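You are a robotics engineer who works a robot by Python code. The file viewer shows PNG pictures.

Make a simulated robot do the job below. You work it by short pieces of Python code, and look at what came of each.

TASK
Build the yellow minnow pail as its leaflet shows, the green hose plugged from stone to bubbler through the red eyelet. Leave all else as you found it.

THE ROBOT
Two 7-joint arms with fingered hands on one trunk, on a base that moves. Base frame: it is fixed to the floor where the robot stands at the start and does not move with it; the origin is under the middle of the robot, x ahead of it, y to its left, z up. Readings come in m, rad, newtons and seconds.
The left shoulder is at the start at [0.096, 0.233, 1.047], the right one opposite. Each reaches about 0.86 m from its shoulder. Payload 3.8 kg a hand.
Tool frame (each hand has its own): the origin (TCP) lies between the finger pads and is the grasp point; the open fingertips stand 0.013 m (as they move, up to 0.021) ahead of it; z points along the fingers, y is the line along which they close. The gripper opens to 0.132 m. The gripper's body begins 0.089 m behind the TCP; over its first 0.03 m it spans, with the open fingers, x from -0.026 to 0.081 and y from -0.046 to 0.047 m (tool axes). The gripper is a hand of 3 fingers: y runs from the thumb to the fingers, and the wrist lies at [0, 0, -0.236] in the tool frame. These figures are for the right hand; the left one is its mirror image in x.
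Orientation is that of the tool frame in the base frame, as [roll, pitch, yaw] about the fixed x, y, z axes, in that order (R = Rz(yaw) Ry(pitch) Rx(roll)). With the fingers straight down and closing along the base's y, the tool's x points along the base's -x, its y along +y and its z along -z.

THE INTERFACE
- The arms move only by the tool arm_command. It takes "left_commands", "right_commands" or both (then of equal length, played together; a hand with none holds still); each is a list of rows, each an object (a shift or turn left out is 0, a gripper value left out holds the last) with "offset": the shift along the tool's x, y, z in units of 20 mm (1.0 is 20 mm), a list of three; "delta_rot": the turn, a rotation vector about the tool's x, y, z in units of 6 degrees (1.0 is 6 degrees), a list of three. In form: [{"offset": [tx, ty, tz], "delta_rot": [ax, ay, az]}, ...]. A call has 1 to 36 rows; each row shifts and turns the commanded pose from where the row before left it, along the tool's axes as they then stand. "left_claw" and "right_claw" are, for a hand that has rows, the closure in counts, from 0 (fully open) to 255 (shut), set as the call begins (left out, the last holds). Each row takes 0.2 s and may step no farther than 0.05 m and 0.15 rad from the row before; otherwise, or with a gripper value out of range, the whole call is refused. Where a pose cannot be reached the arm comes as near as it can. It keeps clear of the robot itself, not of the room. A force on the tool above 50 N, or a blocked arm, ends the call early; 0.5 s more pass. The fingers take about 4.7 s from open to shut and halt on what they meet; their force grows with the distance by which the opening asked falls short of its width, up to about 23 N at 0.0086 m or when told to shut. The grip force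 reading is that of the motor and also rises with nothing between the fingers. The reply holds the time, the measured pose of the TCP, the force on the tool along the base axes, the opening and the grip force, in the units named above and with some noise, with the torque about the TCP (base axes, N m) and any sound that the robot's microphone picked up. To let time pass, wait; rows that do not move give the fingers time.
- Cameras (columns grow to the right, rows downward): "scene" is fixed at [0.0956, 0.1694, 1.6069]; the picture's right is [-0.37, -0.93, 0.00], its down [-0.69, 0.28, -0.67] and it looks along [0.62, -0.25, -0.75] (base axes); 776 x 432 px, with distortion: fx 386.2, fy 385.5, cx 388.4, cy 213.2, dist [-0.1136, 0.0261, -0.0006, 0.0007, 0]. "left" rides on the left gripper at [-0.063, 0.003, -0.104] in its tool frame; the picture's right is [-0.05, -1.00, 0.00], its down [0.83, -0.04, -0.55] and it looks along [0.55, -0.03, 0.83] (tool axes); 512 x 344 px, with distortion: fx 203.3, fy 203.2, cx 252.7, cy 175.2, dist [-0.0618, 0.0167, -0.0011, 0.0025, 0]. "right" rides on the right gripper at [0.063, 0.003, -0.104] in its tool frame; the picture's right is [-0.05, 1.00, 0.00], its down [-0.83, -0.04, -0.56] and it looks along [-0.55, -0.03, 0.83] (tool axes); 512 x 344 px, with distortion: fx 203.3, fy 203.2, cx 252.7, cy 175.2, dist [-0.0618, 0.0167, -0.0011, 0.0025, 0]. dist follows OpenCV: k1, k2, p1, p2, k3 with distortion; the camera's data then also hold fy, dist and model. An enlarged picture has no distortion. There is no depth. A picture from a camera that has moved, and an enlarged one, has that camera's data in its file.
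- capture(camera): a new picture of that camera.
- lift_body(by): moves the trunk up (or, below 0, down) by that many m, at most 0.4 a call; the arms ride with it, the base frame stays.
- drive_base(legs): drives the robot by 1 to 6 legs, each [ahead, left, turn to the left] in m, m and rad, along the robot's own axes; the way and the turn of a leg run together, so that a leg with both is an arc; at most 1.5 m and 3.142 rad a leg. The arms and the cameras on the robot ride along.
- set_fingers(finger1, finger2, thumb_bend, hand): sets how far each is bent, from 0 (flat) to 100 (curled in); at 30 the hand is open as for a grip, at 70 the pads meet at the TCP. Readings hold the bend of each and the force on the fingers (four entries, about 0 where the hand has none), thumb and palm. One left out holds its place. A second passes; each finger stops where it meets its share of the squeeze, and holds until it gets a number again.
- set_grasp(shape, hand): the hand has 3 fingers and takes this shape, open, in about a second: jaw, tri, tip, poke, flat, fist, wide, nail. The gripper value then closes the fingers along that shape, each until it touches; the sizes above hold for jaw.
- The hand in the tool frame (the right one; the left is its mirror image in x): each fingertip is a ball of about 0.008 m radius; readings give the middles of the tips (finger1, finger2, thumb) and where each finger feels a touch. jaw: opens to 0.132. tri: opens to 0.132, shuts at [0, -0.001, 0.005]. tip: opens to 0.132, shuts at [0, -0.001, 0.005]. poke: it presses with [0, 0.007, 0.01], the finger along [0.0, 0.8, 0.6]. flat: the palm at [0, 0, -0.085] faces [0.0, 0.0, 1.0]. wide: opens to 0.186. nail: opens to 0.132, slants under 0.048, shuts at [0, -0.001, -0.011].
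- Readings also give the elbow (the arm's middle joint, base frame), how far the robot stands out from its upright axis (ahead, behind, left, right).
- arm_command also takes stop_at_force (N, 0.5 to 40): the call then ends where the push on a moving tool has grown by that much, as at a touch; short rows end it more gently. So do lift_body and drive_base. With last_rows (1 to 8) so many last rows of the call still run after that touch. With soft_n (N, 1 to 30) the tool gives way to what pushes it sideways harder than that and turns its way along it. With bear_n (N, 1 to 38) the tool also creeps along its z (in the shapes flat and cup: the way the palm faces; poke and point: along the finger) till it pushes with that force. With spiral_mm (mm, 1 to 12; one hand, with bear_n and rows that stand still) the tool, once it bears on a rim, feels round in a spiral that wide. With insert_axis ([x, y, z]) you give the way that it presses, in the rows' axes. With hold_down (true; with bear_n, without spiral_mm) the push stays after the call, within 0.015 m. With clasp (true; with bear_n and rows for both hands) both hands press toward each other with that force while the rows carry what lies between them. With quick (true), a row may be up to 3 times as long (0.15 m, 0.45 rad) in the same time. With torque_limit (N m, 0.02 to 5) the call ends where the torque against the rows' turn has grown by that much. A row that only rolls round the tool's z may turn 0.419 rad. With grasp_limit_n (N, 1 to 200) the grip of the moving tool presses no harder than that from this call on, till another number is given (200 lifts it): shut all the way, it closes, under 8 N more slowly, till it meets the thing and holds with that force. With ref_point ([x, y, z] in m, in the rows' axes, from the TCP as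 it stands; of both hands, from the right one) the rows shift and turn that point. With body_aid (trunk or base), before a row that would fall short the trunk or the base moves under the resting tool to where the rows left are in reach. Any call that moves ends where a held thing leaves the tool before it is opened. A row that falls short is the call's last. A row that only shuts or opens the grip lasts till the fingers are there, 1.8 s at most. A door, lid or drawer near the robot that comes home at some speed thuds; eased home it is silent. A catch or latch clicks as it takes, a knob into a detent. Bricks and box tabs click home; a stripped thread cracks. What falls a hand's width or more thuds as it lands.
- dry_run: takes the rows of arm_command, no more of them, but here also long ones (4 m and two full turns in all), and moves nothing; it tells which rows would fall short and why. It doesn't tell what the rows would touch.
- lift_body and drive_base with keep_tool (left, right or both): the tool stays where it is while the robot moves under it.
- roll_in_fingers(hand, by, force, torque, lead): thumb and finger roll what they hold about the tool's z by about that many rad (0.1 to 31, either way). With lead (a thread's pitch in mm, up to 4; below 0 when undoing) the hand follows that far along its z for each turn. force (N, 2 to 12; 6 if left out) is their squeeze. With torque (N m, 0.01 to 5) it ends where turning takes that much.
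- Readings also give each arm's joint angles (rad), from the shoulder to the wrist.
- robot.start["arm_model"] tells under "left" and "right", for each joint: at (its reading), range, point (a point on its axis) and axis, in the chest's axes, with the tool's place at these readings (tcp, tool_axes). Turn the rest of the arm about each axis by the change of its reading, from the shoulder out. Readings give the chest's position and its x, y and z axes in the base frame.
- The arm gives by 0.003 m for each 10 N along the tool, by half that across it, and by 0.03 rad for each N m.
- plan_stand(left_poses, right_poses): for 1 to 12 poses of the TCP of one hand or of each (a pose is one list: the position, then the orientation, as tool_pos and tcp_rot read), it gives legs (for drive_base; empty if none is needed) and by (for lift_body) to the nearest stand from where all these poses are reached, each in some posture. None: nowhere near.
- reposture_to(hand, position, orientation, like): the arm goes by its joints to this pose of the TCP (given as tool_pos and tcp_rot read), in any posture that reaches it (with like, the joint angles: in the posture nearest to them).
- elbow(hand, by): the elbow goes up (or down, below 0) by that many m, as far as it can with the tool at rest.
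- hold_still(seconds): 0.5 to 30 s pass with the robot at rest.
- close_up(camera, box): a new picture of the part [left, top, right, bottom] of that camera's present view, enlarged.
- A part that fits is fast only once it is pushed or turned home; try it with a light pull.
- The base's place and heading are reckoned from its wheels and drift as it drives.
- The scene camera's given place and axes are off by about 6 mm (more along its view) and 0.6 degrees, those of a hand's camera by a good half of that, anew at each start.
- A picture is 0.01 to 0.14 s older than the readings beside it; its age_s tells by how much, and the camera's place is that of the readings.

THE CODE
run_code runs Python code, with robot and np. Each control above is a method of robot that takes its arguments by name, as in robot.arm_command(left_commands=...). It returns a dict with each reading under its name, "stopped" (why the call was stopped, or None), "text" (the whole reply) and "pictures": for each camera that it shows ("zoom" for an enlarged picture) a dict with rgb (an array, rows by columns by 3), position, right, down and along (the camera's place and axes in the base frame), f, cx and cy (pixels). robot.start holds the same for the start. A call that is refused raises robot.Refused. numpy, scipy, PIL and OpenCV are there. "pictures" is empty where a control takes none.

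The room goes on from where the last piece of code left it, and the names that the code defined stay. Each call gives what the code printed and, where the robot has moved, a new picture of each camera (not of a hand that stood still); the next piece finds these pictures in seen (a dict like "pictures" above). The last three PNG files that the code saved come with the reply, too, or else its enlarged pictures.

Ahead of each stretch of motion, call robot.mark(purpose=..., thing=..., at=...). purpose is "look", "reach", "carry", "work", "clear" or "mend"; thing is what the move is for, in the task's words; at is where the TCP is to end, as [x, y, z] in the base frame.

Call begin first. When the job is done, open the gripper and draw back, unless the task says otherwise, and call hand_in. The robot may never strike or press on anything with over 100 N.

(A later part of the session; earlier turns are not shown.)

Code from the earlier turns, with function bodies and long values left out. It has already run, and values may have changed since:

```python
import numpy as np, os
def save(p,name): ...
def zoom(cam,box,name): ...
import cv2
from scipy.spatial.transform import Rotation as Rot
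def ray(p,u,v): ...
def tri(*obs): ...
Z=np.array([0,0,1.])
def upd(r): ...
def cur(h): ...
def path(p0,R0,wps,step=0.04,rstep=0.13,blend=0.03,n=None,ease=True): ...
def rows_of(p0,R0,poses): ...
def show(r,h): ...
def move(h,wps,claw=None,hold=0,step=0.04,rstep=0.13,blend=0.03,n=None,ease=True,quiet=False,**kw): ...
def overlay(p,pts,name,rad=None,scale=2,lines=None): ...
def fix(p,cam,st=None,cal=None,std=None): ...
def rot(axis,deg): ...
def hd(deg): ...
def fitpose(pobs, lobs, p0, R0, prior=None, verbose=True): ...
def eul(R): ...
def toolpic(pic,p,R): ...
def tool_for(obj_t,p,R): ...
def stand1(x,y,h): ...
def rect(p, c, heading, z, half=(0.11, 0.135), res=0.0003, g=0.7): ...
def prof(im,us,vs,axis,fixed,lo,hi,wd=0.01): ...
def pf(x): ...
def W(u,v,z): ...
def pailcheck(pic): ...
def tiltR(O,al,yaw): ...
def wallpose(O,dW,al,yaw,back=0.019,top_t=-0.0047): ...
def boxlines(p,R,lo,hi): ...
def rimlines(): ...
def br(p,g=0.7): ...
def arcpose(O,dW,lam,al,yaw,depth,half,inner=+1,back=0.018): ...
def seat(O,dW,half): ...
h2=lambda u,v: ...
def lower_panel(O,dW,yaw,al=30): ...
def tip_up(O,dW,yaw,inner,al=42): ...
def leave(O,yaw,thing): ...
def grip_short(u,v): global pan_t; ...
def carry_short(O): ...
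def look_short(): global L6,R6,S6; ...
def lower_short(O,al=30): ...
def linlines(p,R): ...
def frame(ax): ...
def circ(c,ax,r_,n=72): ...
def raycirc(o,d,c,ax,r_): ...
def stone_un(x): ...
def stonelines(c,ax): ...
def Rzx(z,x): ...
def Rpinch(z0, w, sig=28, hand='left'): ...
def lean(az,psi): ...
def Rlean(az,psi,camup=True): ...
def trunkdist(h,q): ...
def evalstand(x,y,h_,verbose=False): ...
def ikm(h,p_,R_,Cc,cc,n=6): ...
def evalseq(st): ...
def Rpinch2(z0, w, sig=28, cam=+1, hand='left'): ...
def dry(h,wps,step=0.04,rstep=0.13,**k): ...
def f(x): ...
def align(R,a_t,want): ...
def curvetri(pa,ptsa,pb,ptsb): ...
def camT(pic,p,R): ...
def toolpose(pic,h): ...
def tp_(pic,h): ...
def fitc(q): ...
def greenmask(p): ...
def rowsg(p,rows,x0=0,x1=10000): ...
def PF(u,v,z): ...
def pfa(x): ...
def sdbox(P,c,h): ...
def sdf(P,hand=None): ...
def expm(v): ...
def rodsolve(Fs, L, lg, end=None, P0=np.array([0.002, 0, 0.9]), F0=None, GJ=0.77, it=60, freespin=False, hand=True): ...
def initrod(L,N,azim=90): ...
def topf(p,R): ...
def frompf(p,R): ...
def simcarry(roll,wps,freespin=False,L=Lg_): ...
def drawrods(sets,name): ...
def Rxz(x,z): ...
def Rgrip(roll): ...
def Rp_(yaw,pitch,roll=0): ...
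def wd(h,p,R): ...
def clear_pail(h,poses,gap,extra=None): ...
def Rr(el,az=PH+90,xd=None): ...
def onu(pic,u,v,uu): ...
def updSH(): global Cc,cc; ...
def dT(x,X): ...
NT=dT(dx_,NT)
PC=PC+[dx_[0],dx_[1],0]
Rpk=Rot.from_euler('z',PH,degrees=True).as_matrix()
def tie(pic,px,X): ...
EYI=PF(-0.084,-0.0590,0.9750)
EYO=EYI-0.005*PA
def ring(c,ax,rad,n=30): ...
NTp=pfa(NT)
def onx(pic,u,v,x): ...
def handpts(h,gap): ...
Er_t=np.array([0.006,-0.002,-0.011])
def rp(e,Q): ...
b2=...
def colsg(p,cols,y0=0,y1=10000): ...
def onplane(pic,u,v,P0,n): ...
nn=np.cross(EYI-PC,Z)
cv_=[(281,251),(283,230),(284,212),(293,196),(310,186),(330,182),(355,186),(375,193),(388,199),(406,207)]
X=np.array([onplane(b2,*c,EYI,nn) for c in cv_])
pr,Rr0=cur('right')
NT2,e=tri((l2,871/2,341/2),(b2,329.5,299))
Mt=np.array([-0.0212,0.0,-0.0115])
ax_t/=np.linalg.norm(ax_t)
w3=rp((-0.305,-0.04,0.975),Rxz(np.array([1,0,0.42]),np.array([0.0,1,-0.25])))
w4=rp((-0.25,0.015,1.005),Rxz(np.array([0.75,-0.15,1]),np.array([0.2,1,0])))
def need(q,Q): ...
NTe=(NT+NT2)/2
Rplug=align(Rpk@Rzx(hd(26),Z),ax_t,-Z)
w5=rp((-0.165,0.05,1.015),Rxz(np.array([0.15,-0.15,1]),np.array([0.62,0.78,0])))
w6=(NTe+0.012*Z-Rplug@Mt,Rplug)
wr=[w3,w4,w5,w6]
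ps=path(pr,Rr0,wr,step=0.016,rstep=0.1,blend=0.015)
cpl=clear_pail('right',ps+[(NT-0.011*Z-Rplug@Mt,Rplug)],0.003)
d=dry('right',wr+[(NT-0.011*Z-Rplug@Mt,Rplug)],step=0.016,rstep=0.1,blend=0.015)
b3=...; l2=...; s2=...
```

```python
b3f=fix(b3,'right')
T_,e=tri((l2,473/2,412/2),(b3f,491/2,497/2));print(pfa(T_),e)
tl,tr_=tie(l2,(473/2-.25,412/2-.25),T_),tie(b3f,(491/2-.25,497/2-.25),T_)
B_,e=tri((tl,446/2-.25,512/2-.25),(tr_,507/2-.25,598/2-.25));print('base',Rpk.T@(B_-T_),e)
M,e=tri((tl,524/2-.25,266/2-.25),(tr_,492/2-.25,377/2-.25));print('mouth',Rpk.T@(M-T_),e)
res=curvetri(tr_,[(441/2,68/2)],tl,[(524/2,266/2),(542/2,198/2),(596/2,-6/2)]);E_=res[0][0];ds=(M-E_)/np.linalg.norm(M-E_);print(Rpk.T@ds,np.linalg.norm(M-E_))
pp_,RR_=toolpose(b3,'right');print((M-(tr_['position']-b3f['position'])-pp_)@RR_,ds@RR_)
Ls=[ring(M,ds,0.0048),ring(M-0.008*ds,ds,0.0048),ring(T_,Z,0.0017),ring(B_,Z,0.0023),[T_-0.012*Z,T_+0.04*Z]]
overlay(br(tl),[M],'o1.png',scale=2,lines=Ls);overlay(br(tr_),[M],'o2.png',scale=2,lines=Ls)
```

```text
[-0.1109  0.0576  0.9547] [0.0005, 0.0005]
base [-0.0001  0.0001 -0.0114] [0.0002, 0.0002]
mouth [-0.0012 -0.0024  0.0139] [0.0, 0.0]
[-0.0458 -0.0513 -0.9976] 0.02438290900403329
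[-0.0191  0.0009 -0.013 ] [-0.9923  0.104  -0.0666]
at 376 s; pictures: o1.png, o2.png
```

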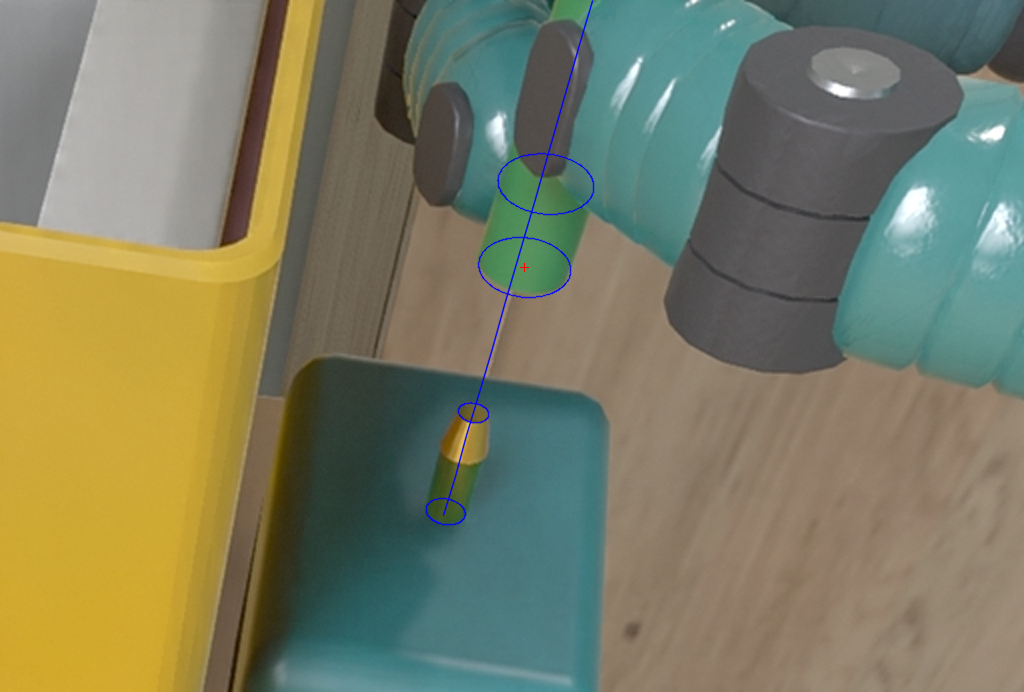

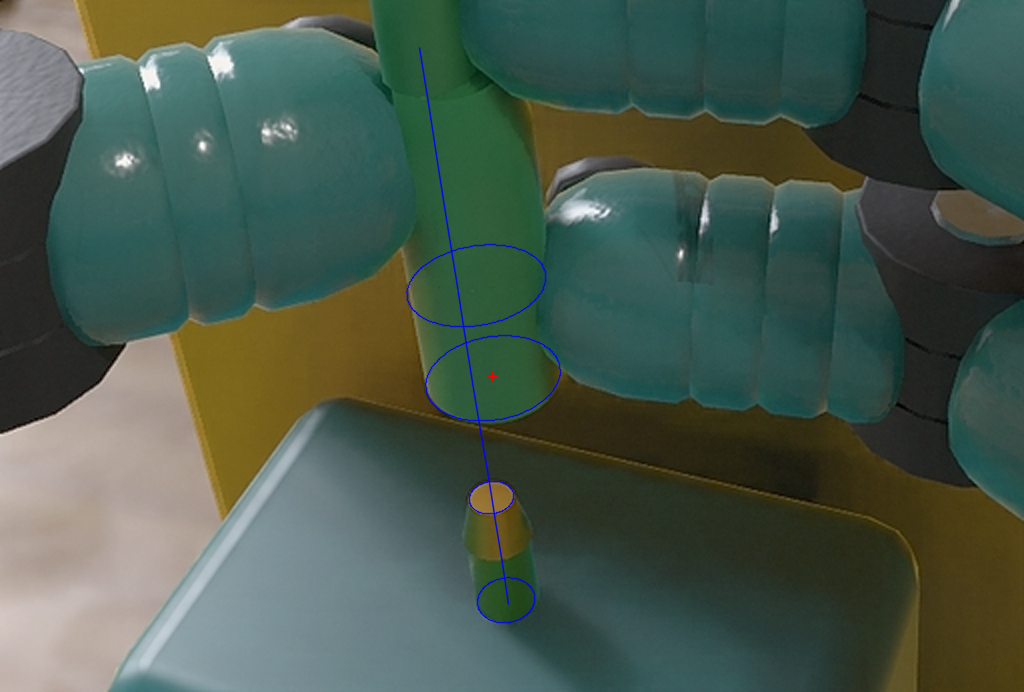

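```python
pr,Rr0=cur('right')
robot.mark(purpose='work',thing='plug the green hose on the bubbler',at=[float(x) for x in pr+Rpk@np.array([0.0012,0.0024,-0.0255])])
r=move('right',[(pr+Rpk@np.array([0.0012,0.0024,-0.012]),Rr0)],n=5,hold=1)
def plugview():
    global l2,b3,b3f,tl,tr_
    l2=fix(zoom('left',[285,30,330,70],'l2.png'),'left')
    b3=zoom('right',[232,180,288,230],'b3.png');b3f=fix(b3,'right')
    save(cv2.resize(br(l2)['rgb'],None,fx=2,fy=2,interpolation=cv2.INTER_CUBIC),'l2.png');save(cv2.resize(br(b3)['rgb'],None,fx=2,fy=2,interpolation=cv2.INTER_CUBIC),'b3.png')
plugview()
```

```text
t 377.4 stop: None
  right pos [ 0.7138 -0.2243  0.9751] rpy [-86.7 -85.5 -50.6] F [0.7, 0.0, 0.1] T [-0.02, -0.02, -0.05] gap 0.0031 gf 10.4 ff [2.0, 3.5, 0.0, 0.0, 9.0, 0.0] bend [75.0, 74.0, 89.0] q [1.51, 0.632, -1.646, 2.241, 2.555, 1.237, 0.286]
  > right_touch: [[0.0066, 0.0013, -0.0109], [-0.0124, 0.004, -0.0109], [-0.0007, -0.0051, -0.0129]]
  > right joints allow a turn about the tool's z of: [3.84, -4.189]
at 377 s; pictures: scene, right, l2.png, b3.png
```

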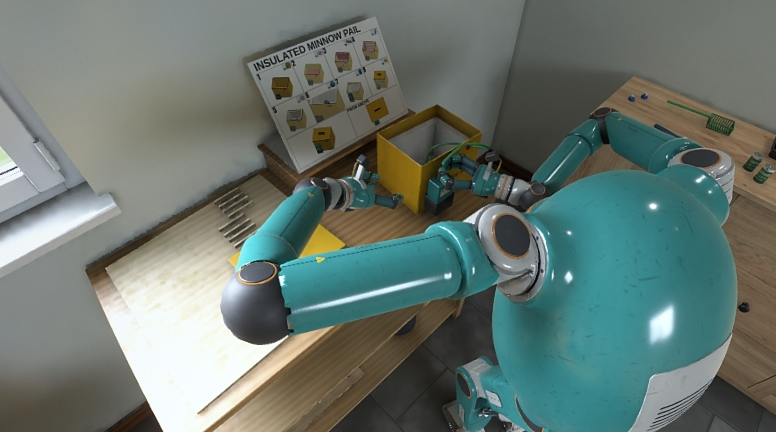

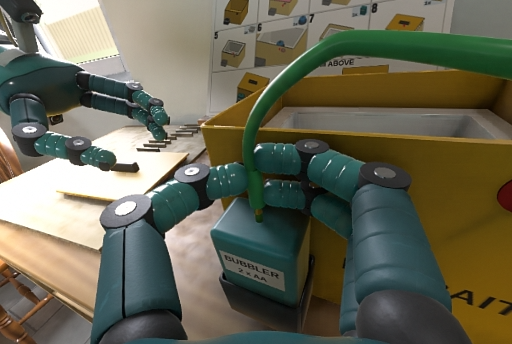

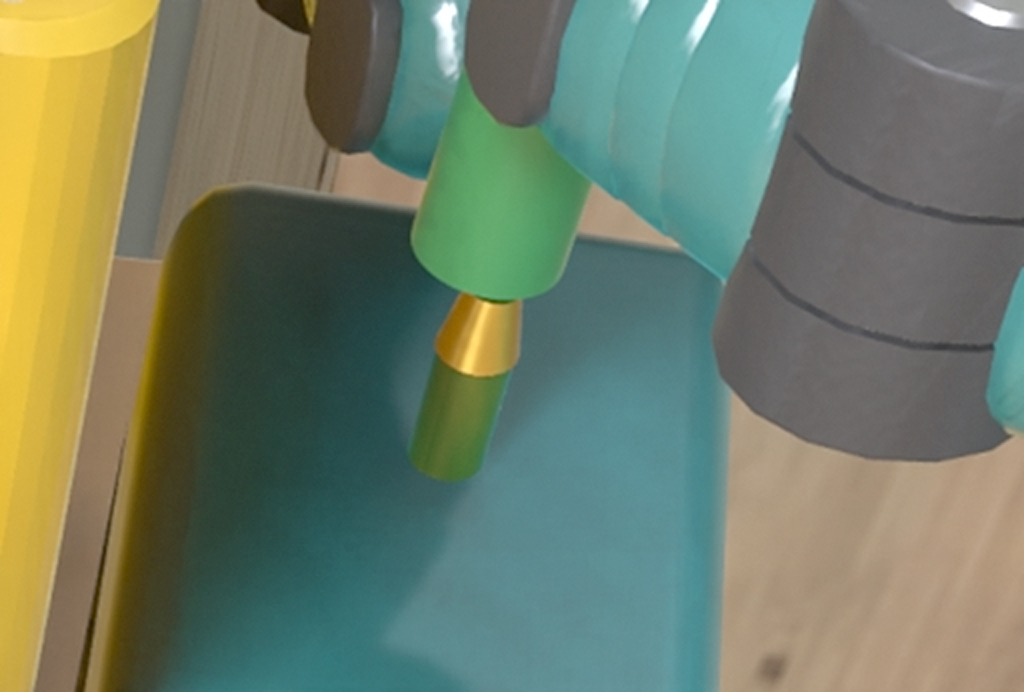

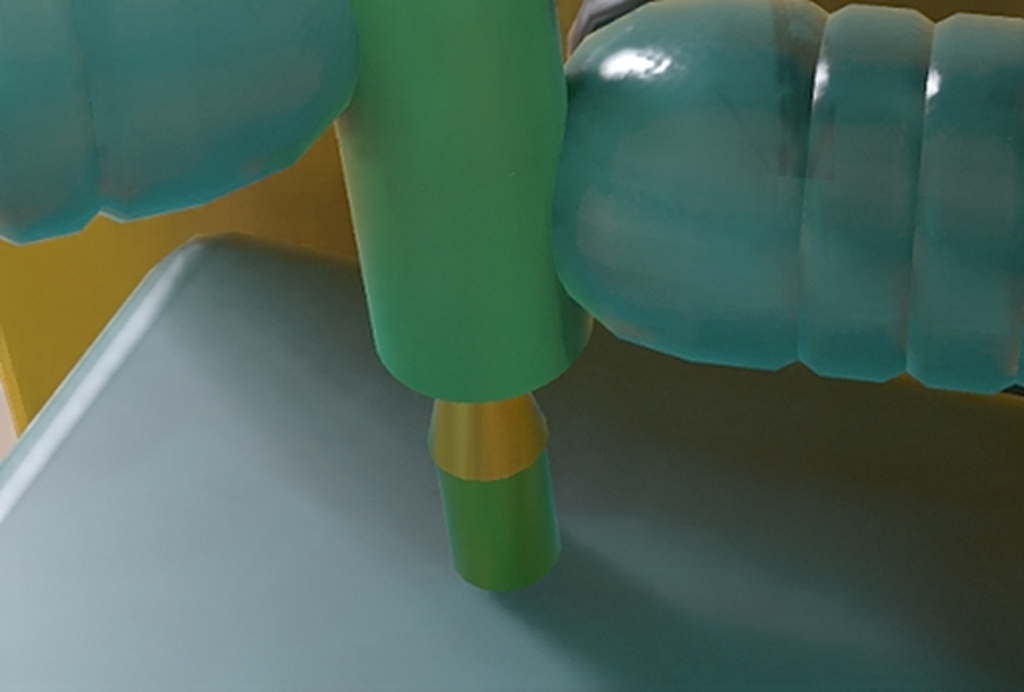

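```python
def h_(u,v):return u/2-.25,v/2-.25
T_,e=tri((l2,*h_(478,350)),(b3f,*h_(488.5,437)));print(pfa(T_),e)
tl,tr_=tie(l2,h_(478,350),T_),tie(b3f,h_(488.5,437),T_)
B_,e=tri((tl,*h_(446,459)),(tr_,*h_(507,551)));print('base',Rpk.T@(B_-T_),e)
M,e=tri((tl,*h_(489,252)),(tr_,*h_(483.5,332)));print('mouth',Rpk.T@(M-T_),e)
Ls=[ring(M,-Z,0.0048),ring(M+0.008*Z,-Z,0.0048),ring(T_,Z,0.0027),ring(B_,Z,0.0023),[T_-0.008*Z,T_+0.03*Z]]
overlay(br(tl),[M],'o1.png',scale=2,lines=Ls);overlay(br(tr_),[M],'o2.png',scale=2,lines=Ls)
```

```text
[-0.1113  0.0585  0.9508] [0.0001, 0.0001]
base [ 0.      0.     -0.0073] [0.0, 0.0]
mouth [ 0.0009 -0.0002  0.0058] [0.0002, 0.0002]
at 377 s; pictures: o1.png, o2.png
```

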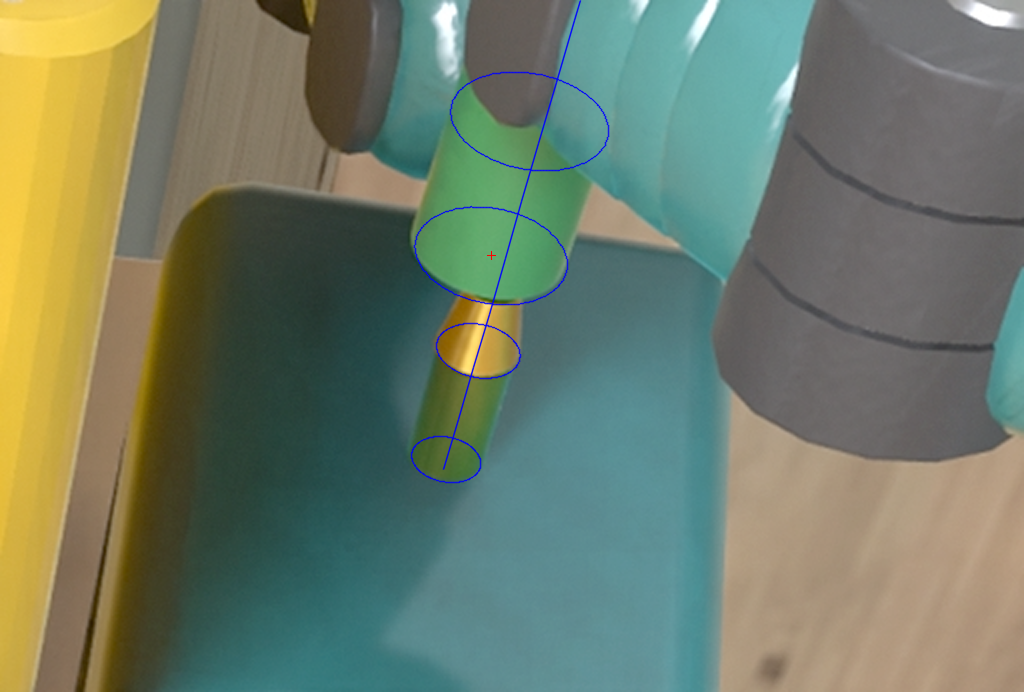

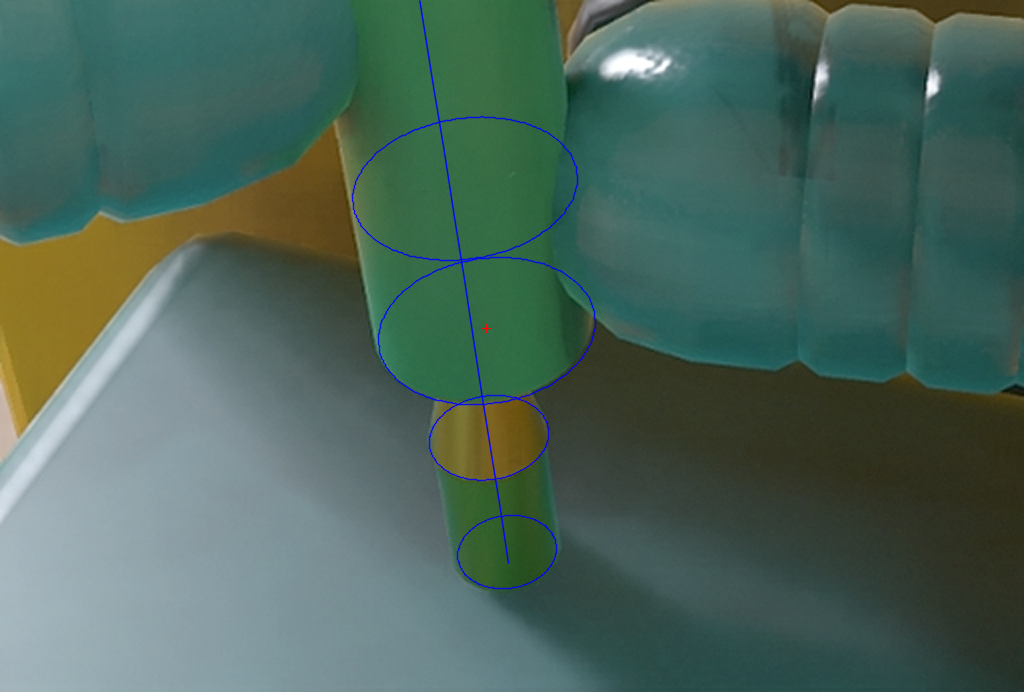

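```python
pr,Rr0=cur('right');pz0=pr.copy()
q1=pr+Rpk@np.array([-0.001,0.0001,-0.0008]);q2=q1-0.008*Z
R2_=Rr0@Rot.from_euler('z',-1.5,degrees=True).as_matrix();q2=q2+Rr0@Mt-R2_@Mt
print(Rr0[:,1],R2_[:,1])
rows=rows_of(pr,Rr0,[(q1,Rr0)]+path(q1,Rr0,[(q2,R2_)],n=6,ease=True))
r=upd(robot.arm_command(right_commands=rows,stop_at_force=4));show(r,'right');print(Rpk.T@(cur('right')[0]-pz0))
plugview()
```

```text
[ 0.6764 -0.7323 -0.0786] [ 0.6775 -0.7336 -0.0525]
t 379.0 stop: None
  right pos [ 0.7131 -0.2251  0.9695] rpy [-84.1 -86.7 -53.2] F [1.1, -1.0, 2.5] T [0.0, 0.04, 0.02] gap 0.003 gf 9.4 ff [2.8, 4.2, 0.1, 0.1, 8.6, 0.1] bend [75.0, 74.0, 89.0] q [1.497, 0.623, -1.66, 2.229, 2.531, 1.239, 0.274]
  > right_touch: [[0.007, 0.0011, -0.0112], [-0.0113, 0.0037, -0.0105], [0.0004, -0.0062, -0.012]]
  > right joints allow a turn about the tool's z of: [3.84, -4.189]
[-0.0009 -0.0006 -0.0056]
at 379 s; pictures: scene, right, l2.png, b3.png
```

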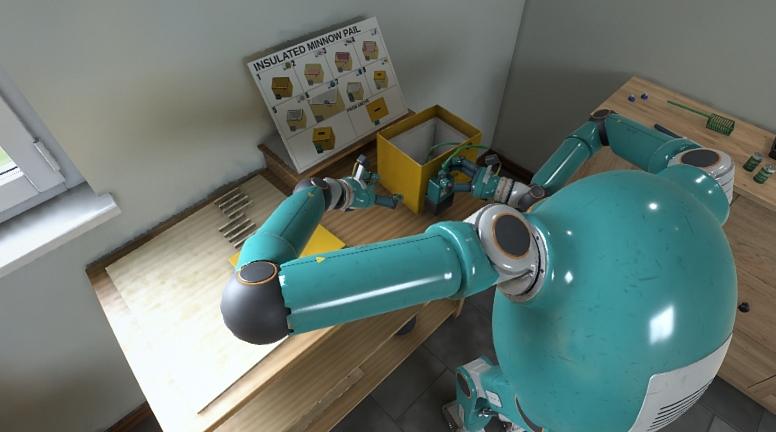

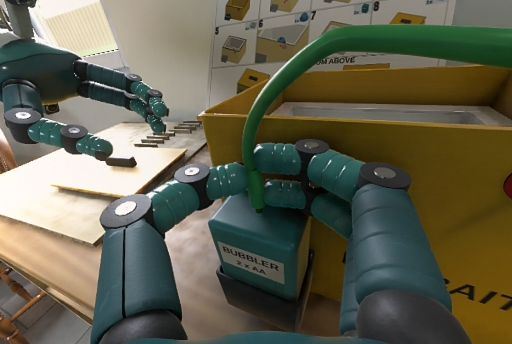

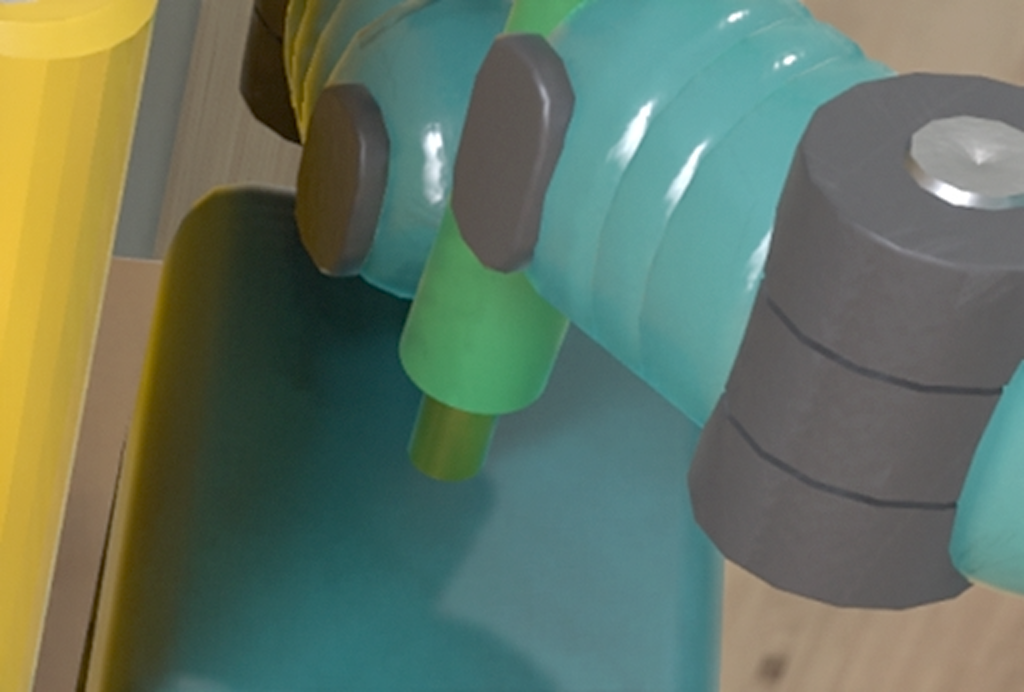

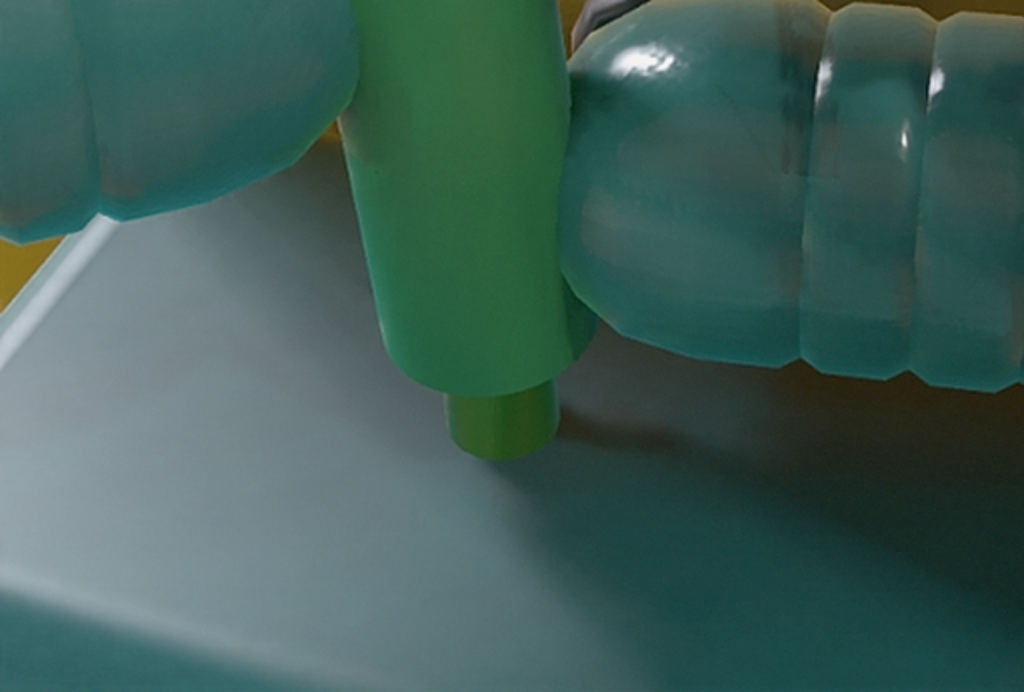

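```python
pr,Rr0=cur('right')
R2_=Rr0@Rot.from_euler('z',-1.5,degrees=True).as_matrix()
q2=pr-0.0068*Z+0.0004*Rr0[:,1]+Rr0@Mt-R2_@Mt
rows=rows_of(pr,Rr0,path(pr,Rr0,[(q2,R2_)],n=7,ease=False))+[{'offset':[0,0,0]}]*2
r=upd(robot.arm_command(right_commands=rows,stop_at_force=16));show(r,'right');print(Rpk.T@(cur('right')[0]-pz0),r.get('right_mean force'))
plugview()
```

```text
t 381.0 stop: None
  right pos [ 0.7121 -0.2238  0.9644] rpy [-76.7 -88.5 -60.4] F [-0.4, -0.5, 7.3] T [-0.1, 0.04, 0.04] gap 0.003 gf 9.9 ff [3.3, 5.1, 0.0, 0.0, 8.3, 0.1] bend [75.0, 74.0, 89.0] q [1.496, 0.618, -1.672, 2.217, 2.519, 1.236, 0.255]
  > right_touch: [[0.0084, 0.0009, -0.011], [-0.0117, 0.0039, -0.0106], [0.0007, -0.0058, -0.0122]]
  > right joints allow a turn about the tool's z of: [4.014, -4.189]
[-0.0015  0.001  -0.0107] [0.47, -0.8, 6.76]
at 381 s; pictures: scene, right, l2.png, b3.png
```

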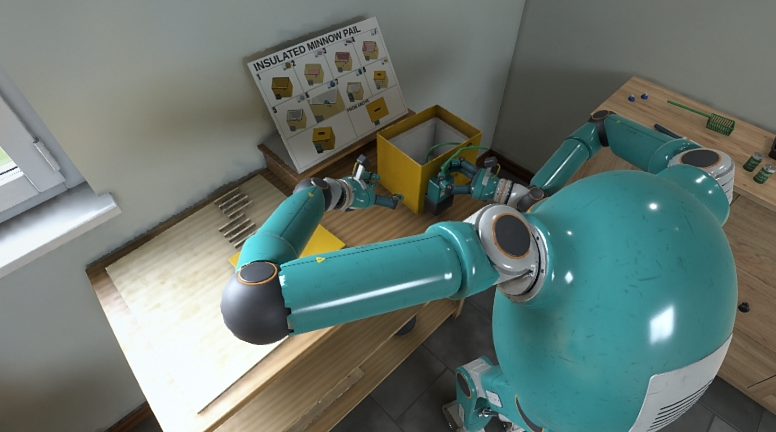

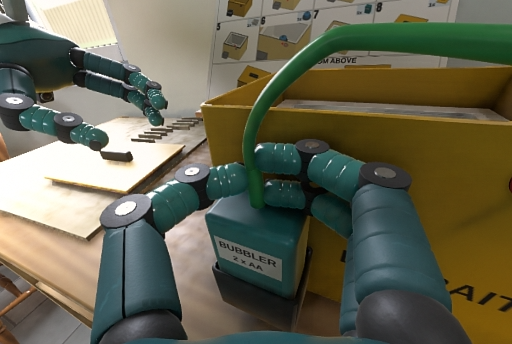

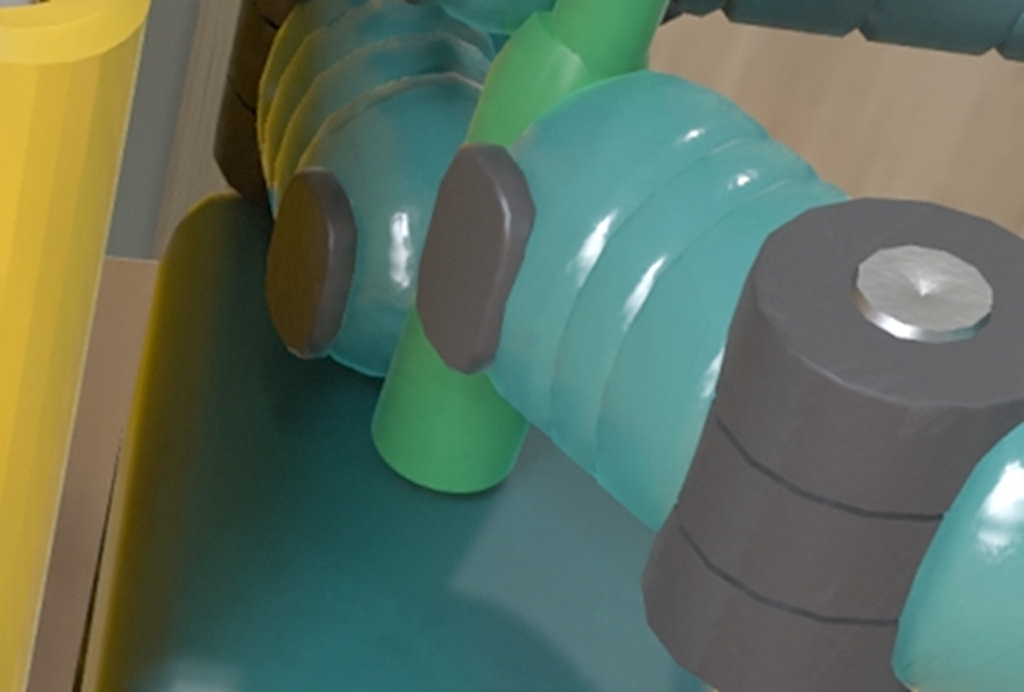

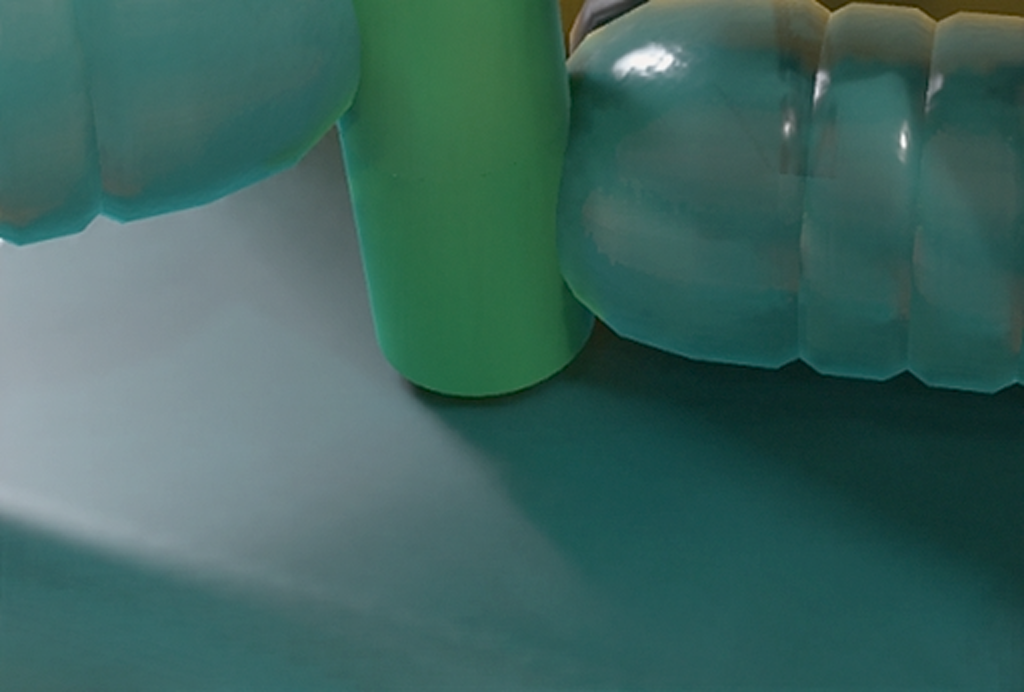

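```python
pr,Rr0=cur('right')
R2_=Rr0@Rot.from_euler('z',-1.5,degrees=True).as_matrix()
q2=pr-0.0018*Z+0.0002*Rr0[:,1]+Rr0@Mt-R2_@Mt
rows=rows_of(pr,Rr0,path(pr,Rr0,[(q2,R2_)],n=3,ease=False))+[{'offset':[0,0,0]}]*2
r=upd(robot.arm_command(right_commands=rows,stop_at_force=12));show(r,'right');print(Rpk.T@(cur('right')[0]-pz0),r.get('right_mean force'))
plugview()
```

```text
t 382.2 stop: None
  right pos [ 0.7127 -0.224   0.9633] rpy [  -6.5  -89.7 -130.5] F [1.4, -0.6, 8.9] T [-0.05, 0.07, 0.03] gap 0.003 gf 9.9 ff [3.4, 5.7, 0.0, 0.1, 8.2, 0.1] bend [75.0, 74.0, 89.0] q [1.501, 0.618, -1.681, 2.217, 2.517, 1.239, 0.236]
  > right_touch: [[0.0081, 0.0006, -0.0103], [-0.0117, 0.004, -0.0109], [0.0016, -0.0062, -0.0119]]
  > right joints allow a turn about the tool's z of: [4.014, -4.189]
  > heard: snap
[-0.001   0.0006 -0.0118] [0.67, -0.31, 8.19]
at 382 s; pictures: scene, right, l2.png, b3.png
```

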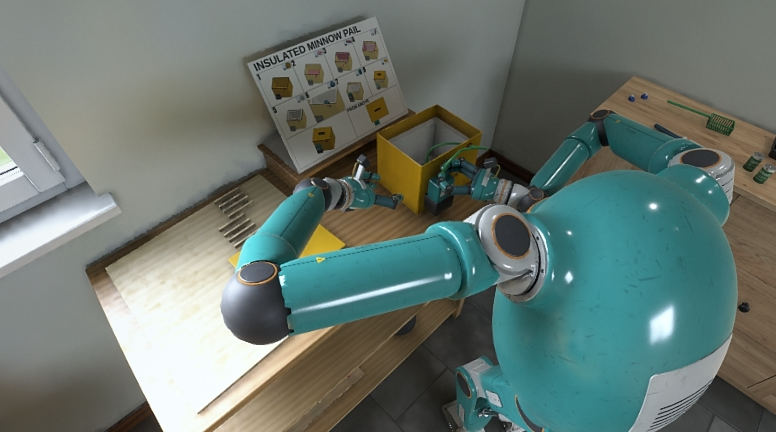

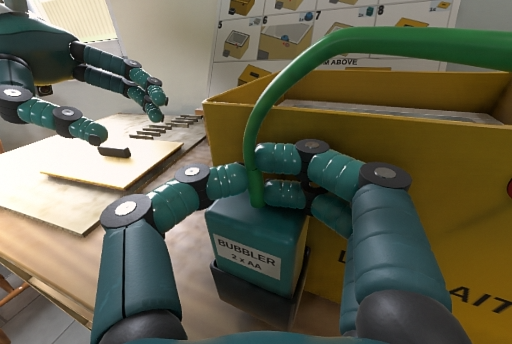

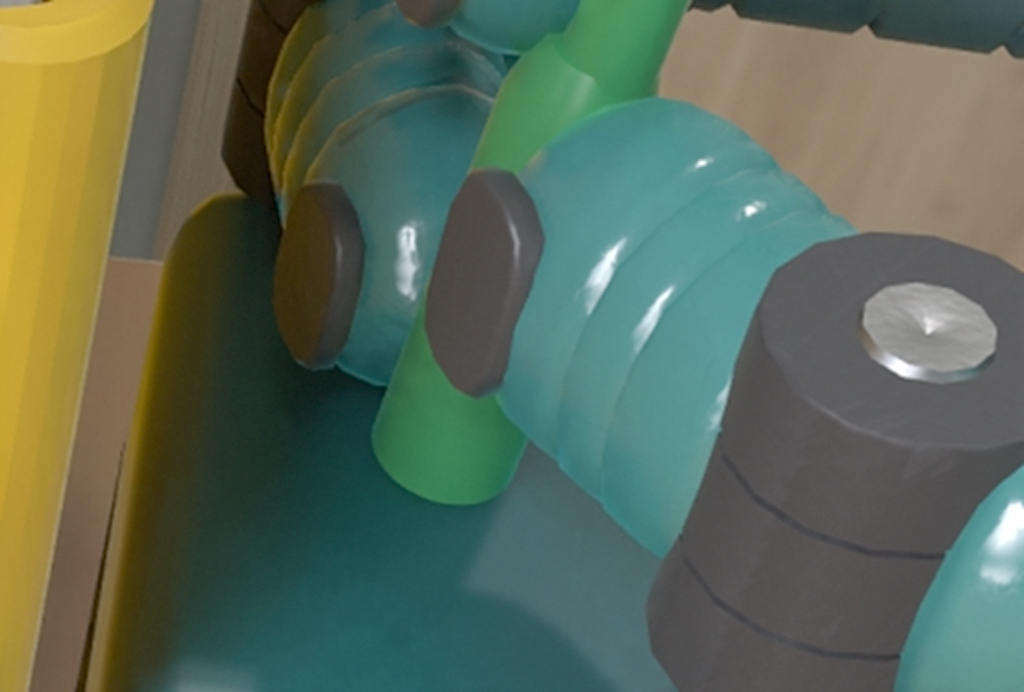

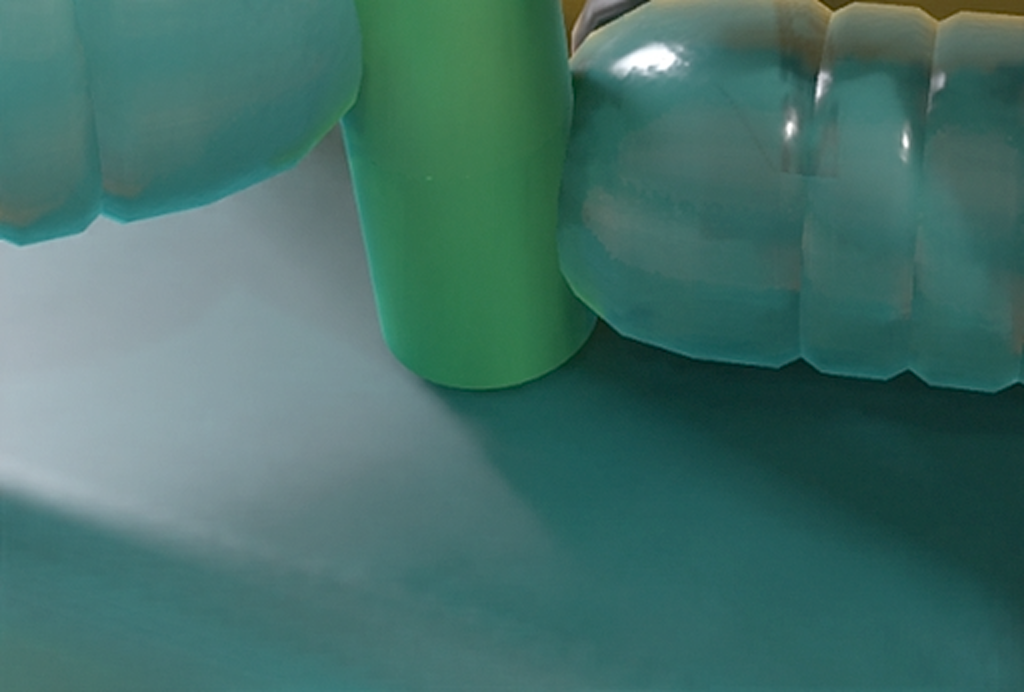

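```python
pr,Rr0=cur('right');pz1=pr.copy()
r=move('right',[(pr+0.0045*Z,Rr0)],n=3,ease=False,hold=2)
print(Rpk.T@(cur('right')[0]-pz1),r.get('right_mean force'))
plugview()
```

```text
t 383.3 stop: None
  right pos [ 0.7108 -0.2236  0.9641] rpy [-80.8 -89.9 -56.1] F [0.9, -0.1, 0.4] T [-0.01, 0.0, 0.01] gap 0.003 gf 10.2 ff [2.2, 4.1, 0.0, 0.0, 8.5, 0.0] bend [75.0, 74.0, 89.0] q [1.503, 0.62, -1.677, 2.222, 2.527, 1.241, 0.232]
  > right_touch: [[0.0065, 0.0016, -0.0112], [-0.0124, 0.004, -0.011], [-0.0001, -0.0064, -0.0114]]
  > right joints allow a turn about the tool's z of: [4.014, -4.189]
[-0.0017  0.0009  0.0008] [0.38, 0.22, 1.27]
at 383 s; pictures: scene, right, l2.png, b3.png
```

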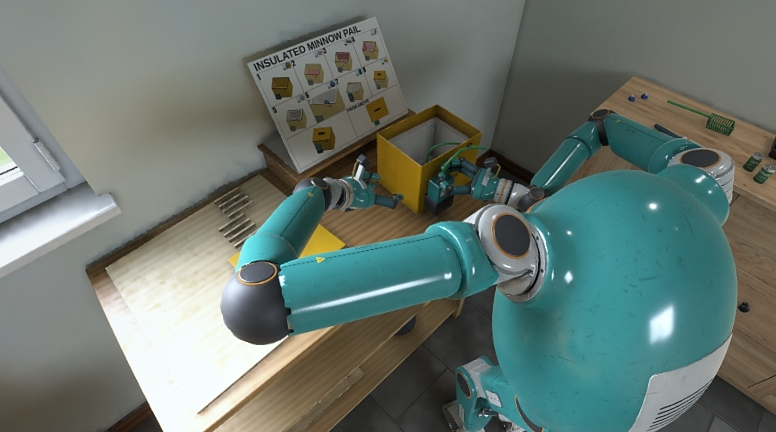

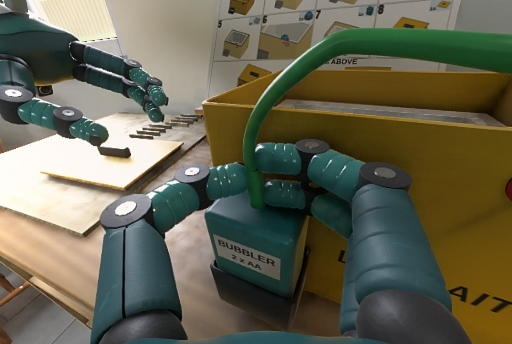

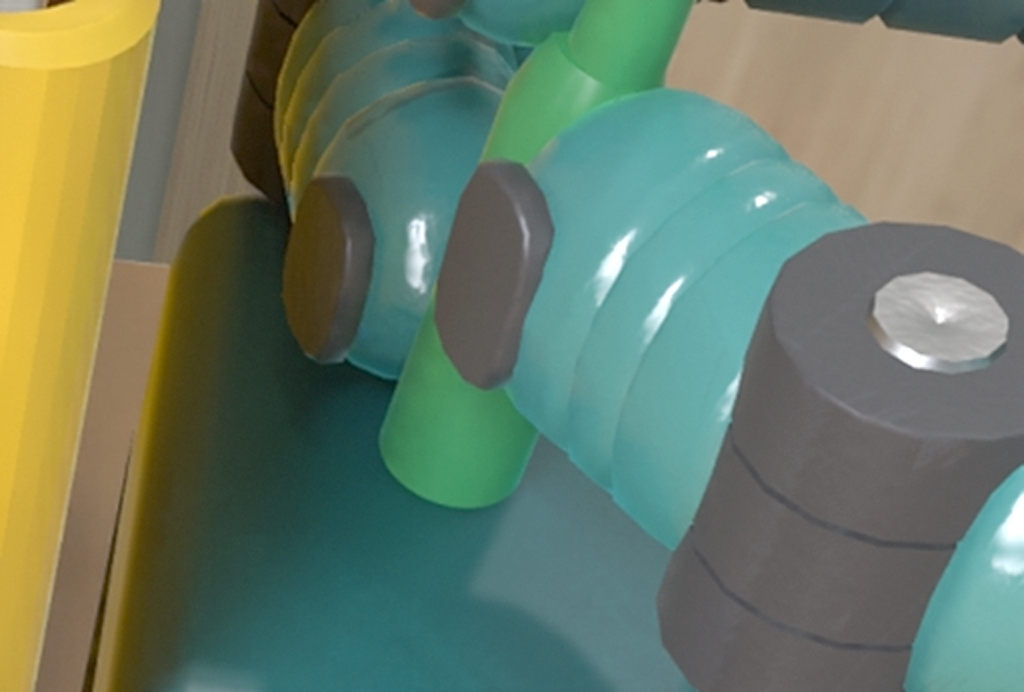

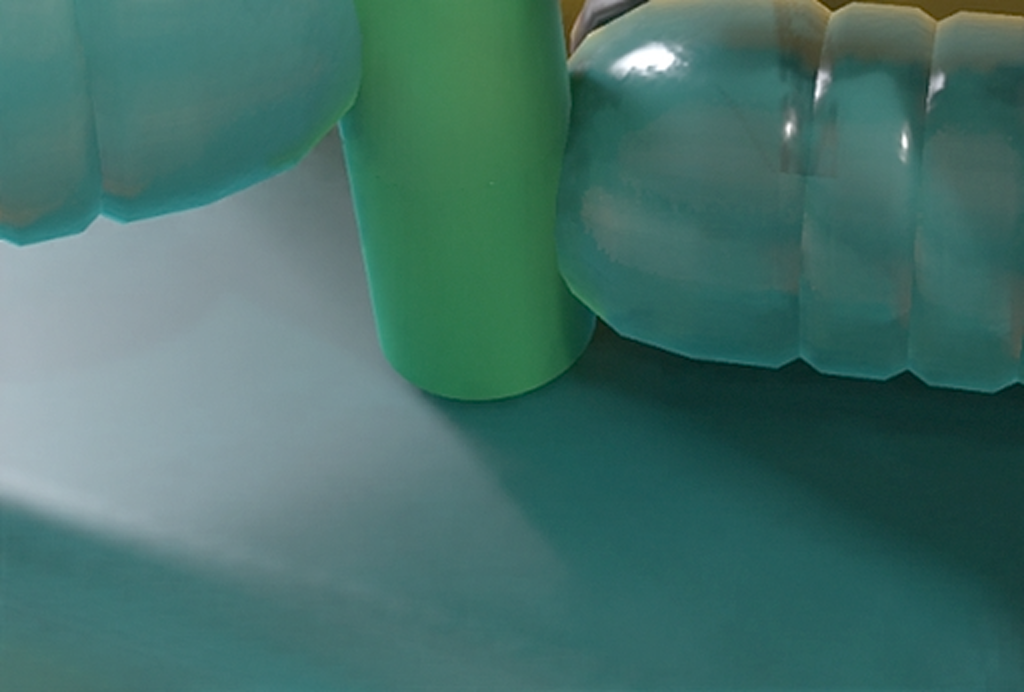

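```python
pr,Rr0=cur('right');pz1=pr.copy()
r=move('right',[(pr+0.003*Z,Rr0)],n=2,ease=False,hold=3)
print(Rpk.T@(cur('right')[0]-pz1),r.get('right_mean force'))
plugview()
```

```text
t 384.4 stop: None
  right pos [ 0.7124 -0.2233  0.9663] rpy [131.3 -90.   91.6] F [0.1, 0.3, -2.3] T [0.01, -0.04, 0.0] gap 0.003 gf 9.9 ff [1.6, 3.5, 0.0, 0.0, 8.6, 0.0] bend [75.0, 74.0, 89.0] q [1.506, 0.62, -1.674, 2.225, 2.531, 1.241, 0.229]
  > right_touch: [[0.0064, 0.0005, -0.0114], [-0.0121, 0.004, -0.0103], [0.0002, -0.0058, -0.0116]]
  > right joints allow a turn about the tool's z of: [4.014, -4.189]
[ 0.0016 -0.0002  0.0022] [0.03, -0.08, -2.36]
at 384 s; pictures: scene, right, l2.png, b3.png
```

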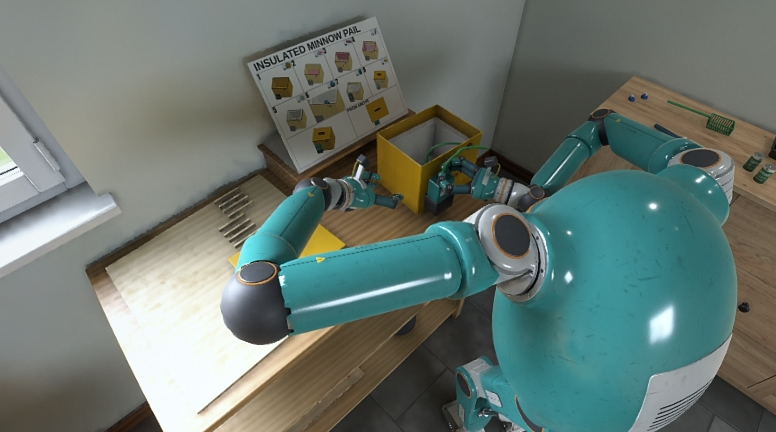

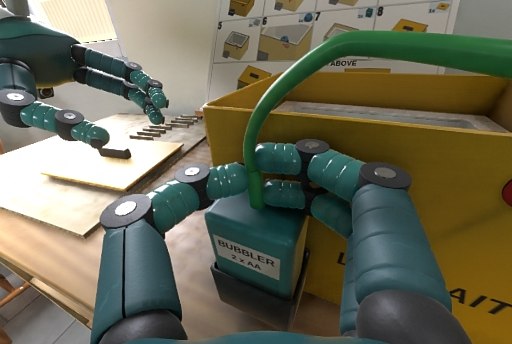

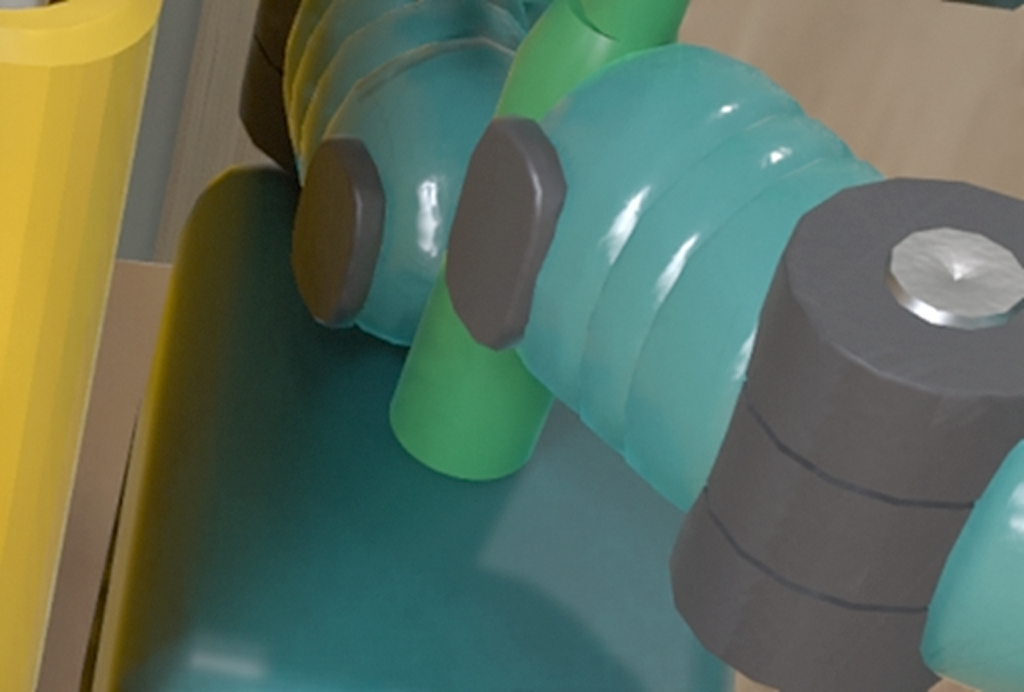

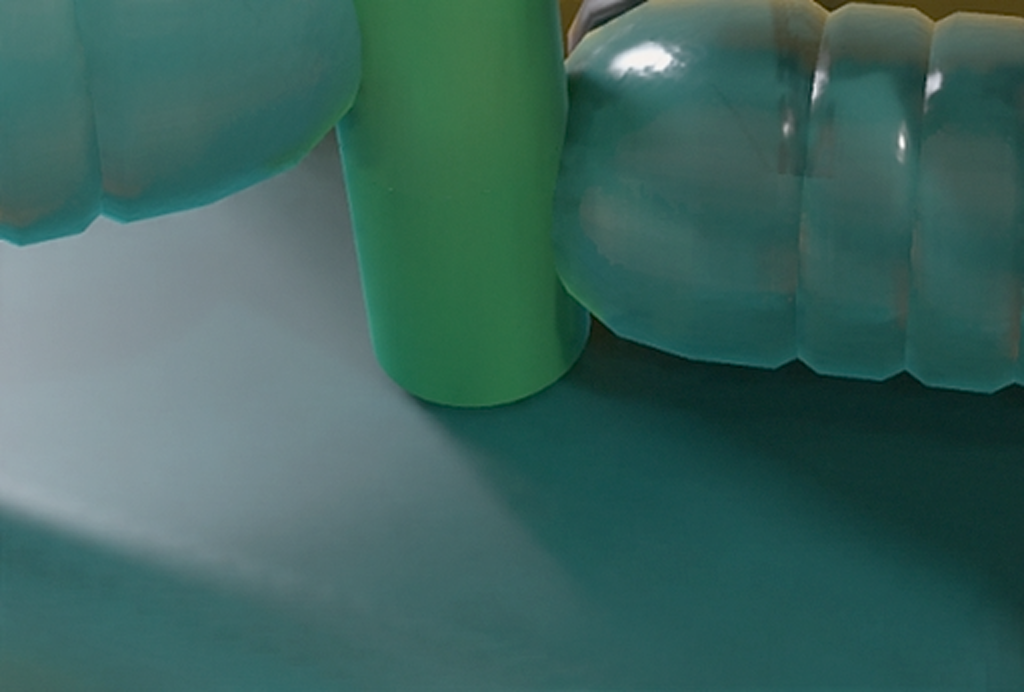

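```python
s2=fix(zoom('scene',[400,110,510,215],'s2.png'),'scene',0);save(br(s2),'s2.png')
Rf=fix(robot.capture(camera='right')['pictures']['right'],'right')
cr_=[(251,160),(253,125),(272,92),(300,66),(325,46),(350,43),(400,46),(450,50),(505,57)]
m=greenmask(s2);cs2=[(346,235),(350,215)]+colsg(s2,range(360,400,10),160,225)+colsg(s2,range(415,530,10),110,150);print(cs2)
for X,e in curvetri(Rf,cr_,s2,cs2): print(pfa(X),e)
```

```text
[(346, 235), (350, 215), (360, np.float64(212.0)), (370, np.float64(202.5)), (380, np.float64(193.5)), (390, np.float64(185.0)), (445, np.float64(148.0)), (455, np.float64(148.5)), (465, np.float64(149.0))]
[-0.1165  0.0566  0.9833] [0.0029, 0.0029]
[-0.1159  0.0566  0.998 ] [0.0, 0.0]
[-0.1232  0.0447  1.014 ] [0.0, 0.0]
[-0.1265  0.0345  1.0225] [0.0003, 0.0003]
[-0.1303  0.0269  1.028 ] [0.0002, 0.0002]
[-0.13    0.021   1.0284] [0.0001, 0.0001]
[-0.1286  0.0098  1.0274] [0.0, 0.0]
[-0.127  -0.0003  1.0261] [0.0003, 0.0003]
[-0.1258 -0.0109  1.0245] [0.0, 0.0]
at 384 s; pictures: s2.png
```

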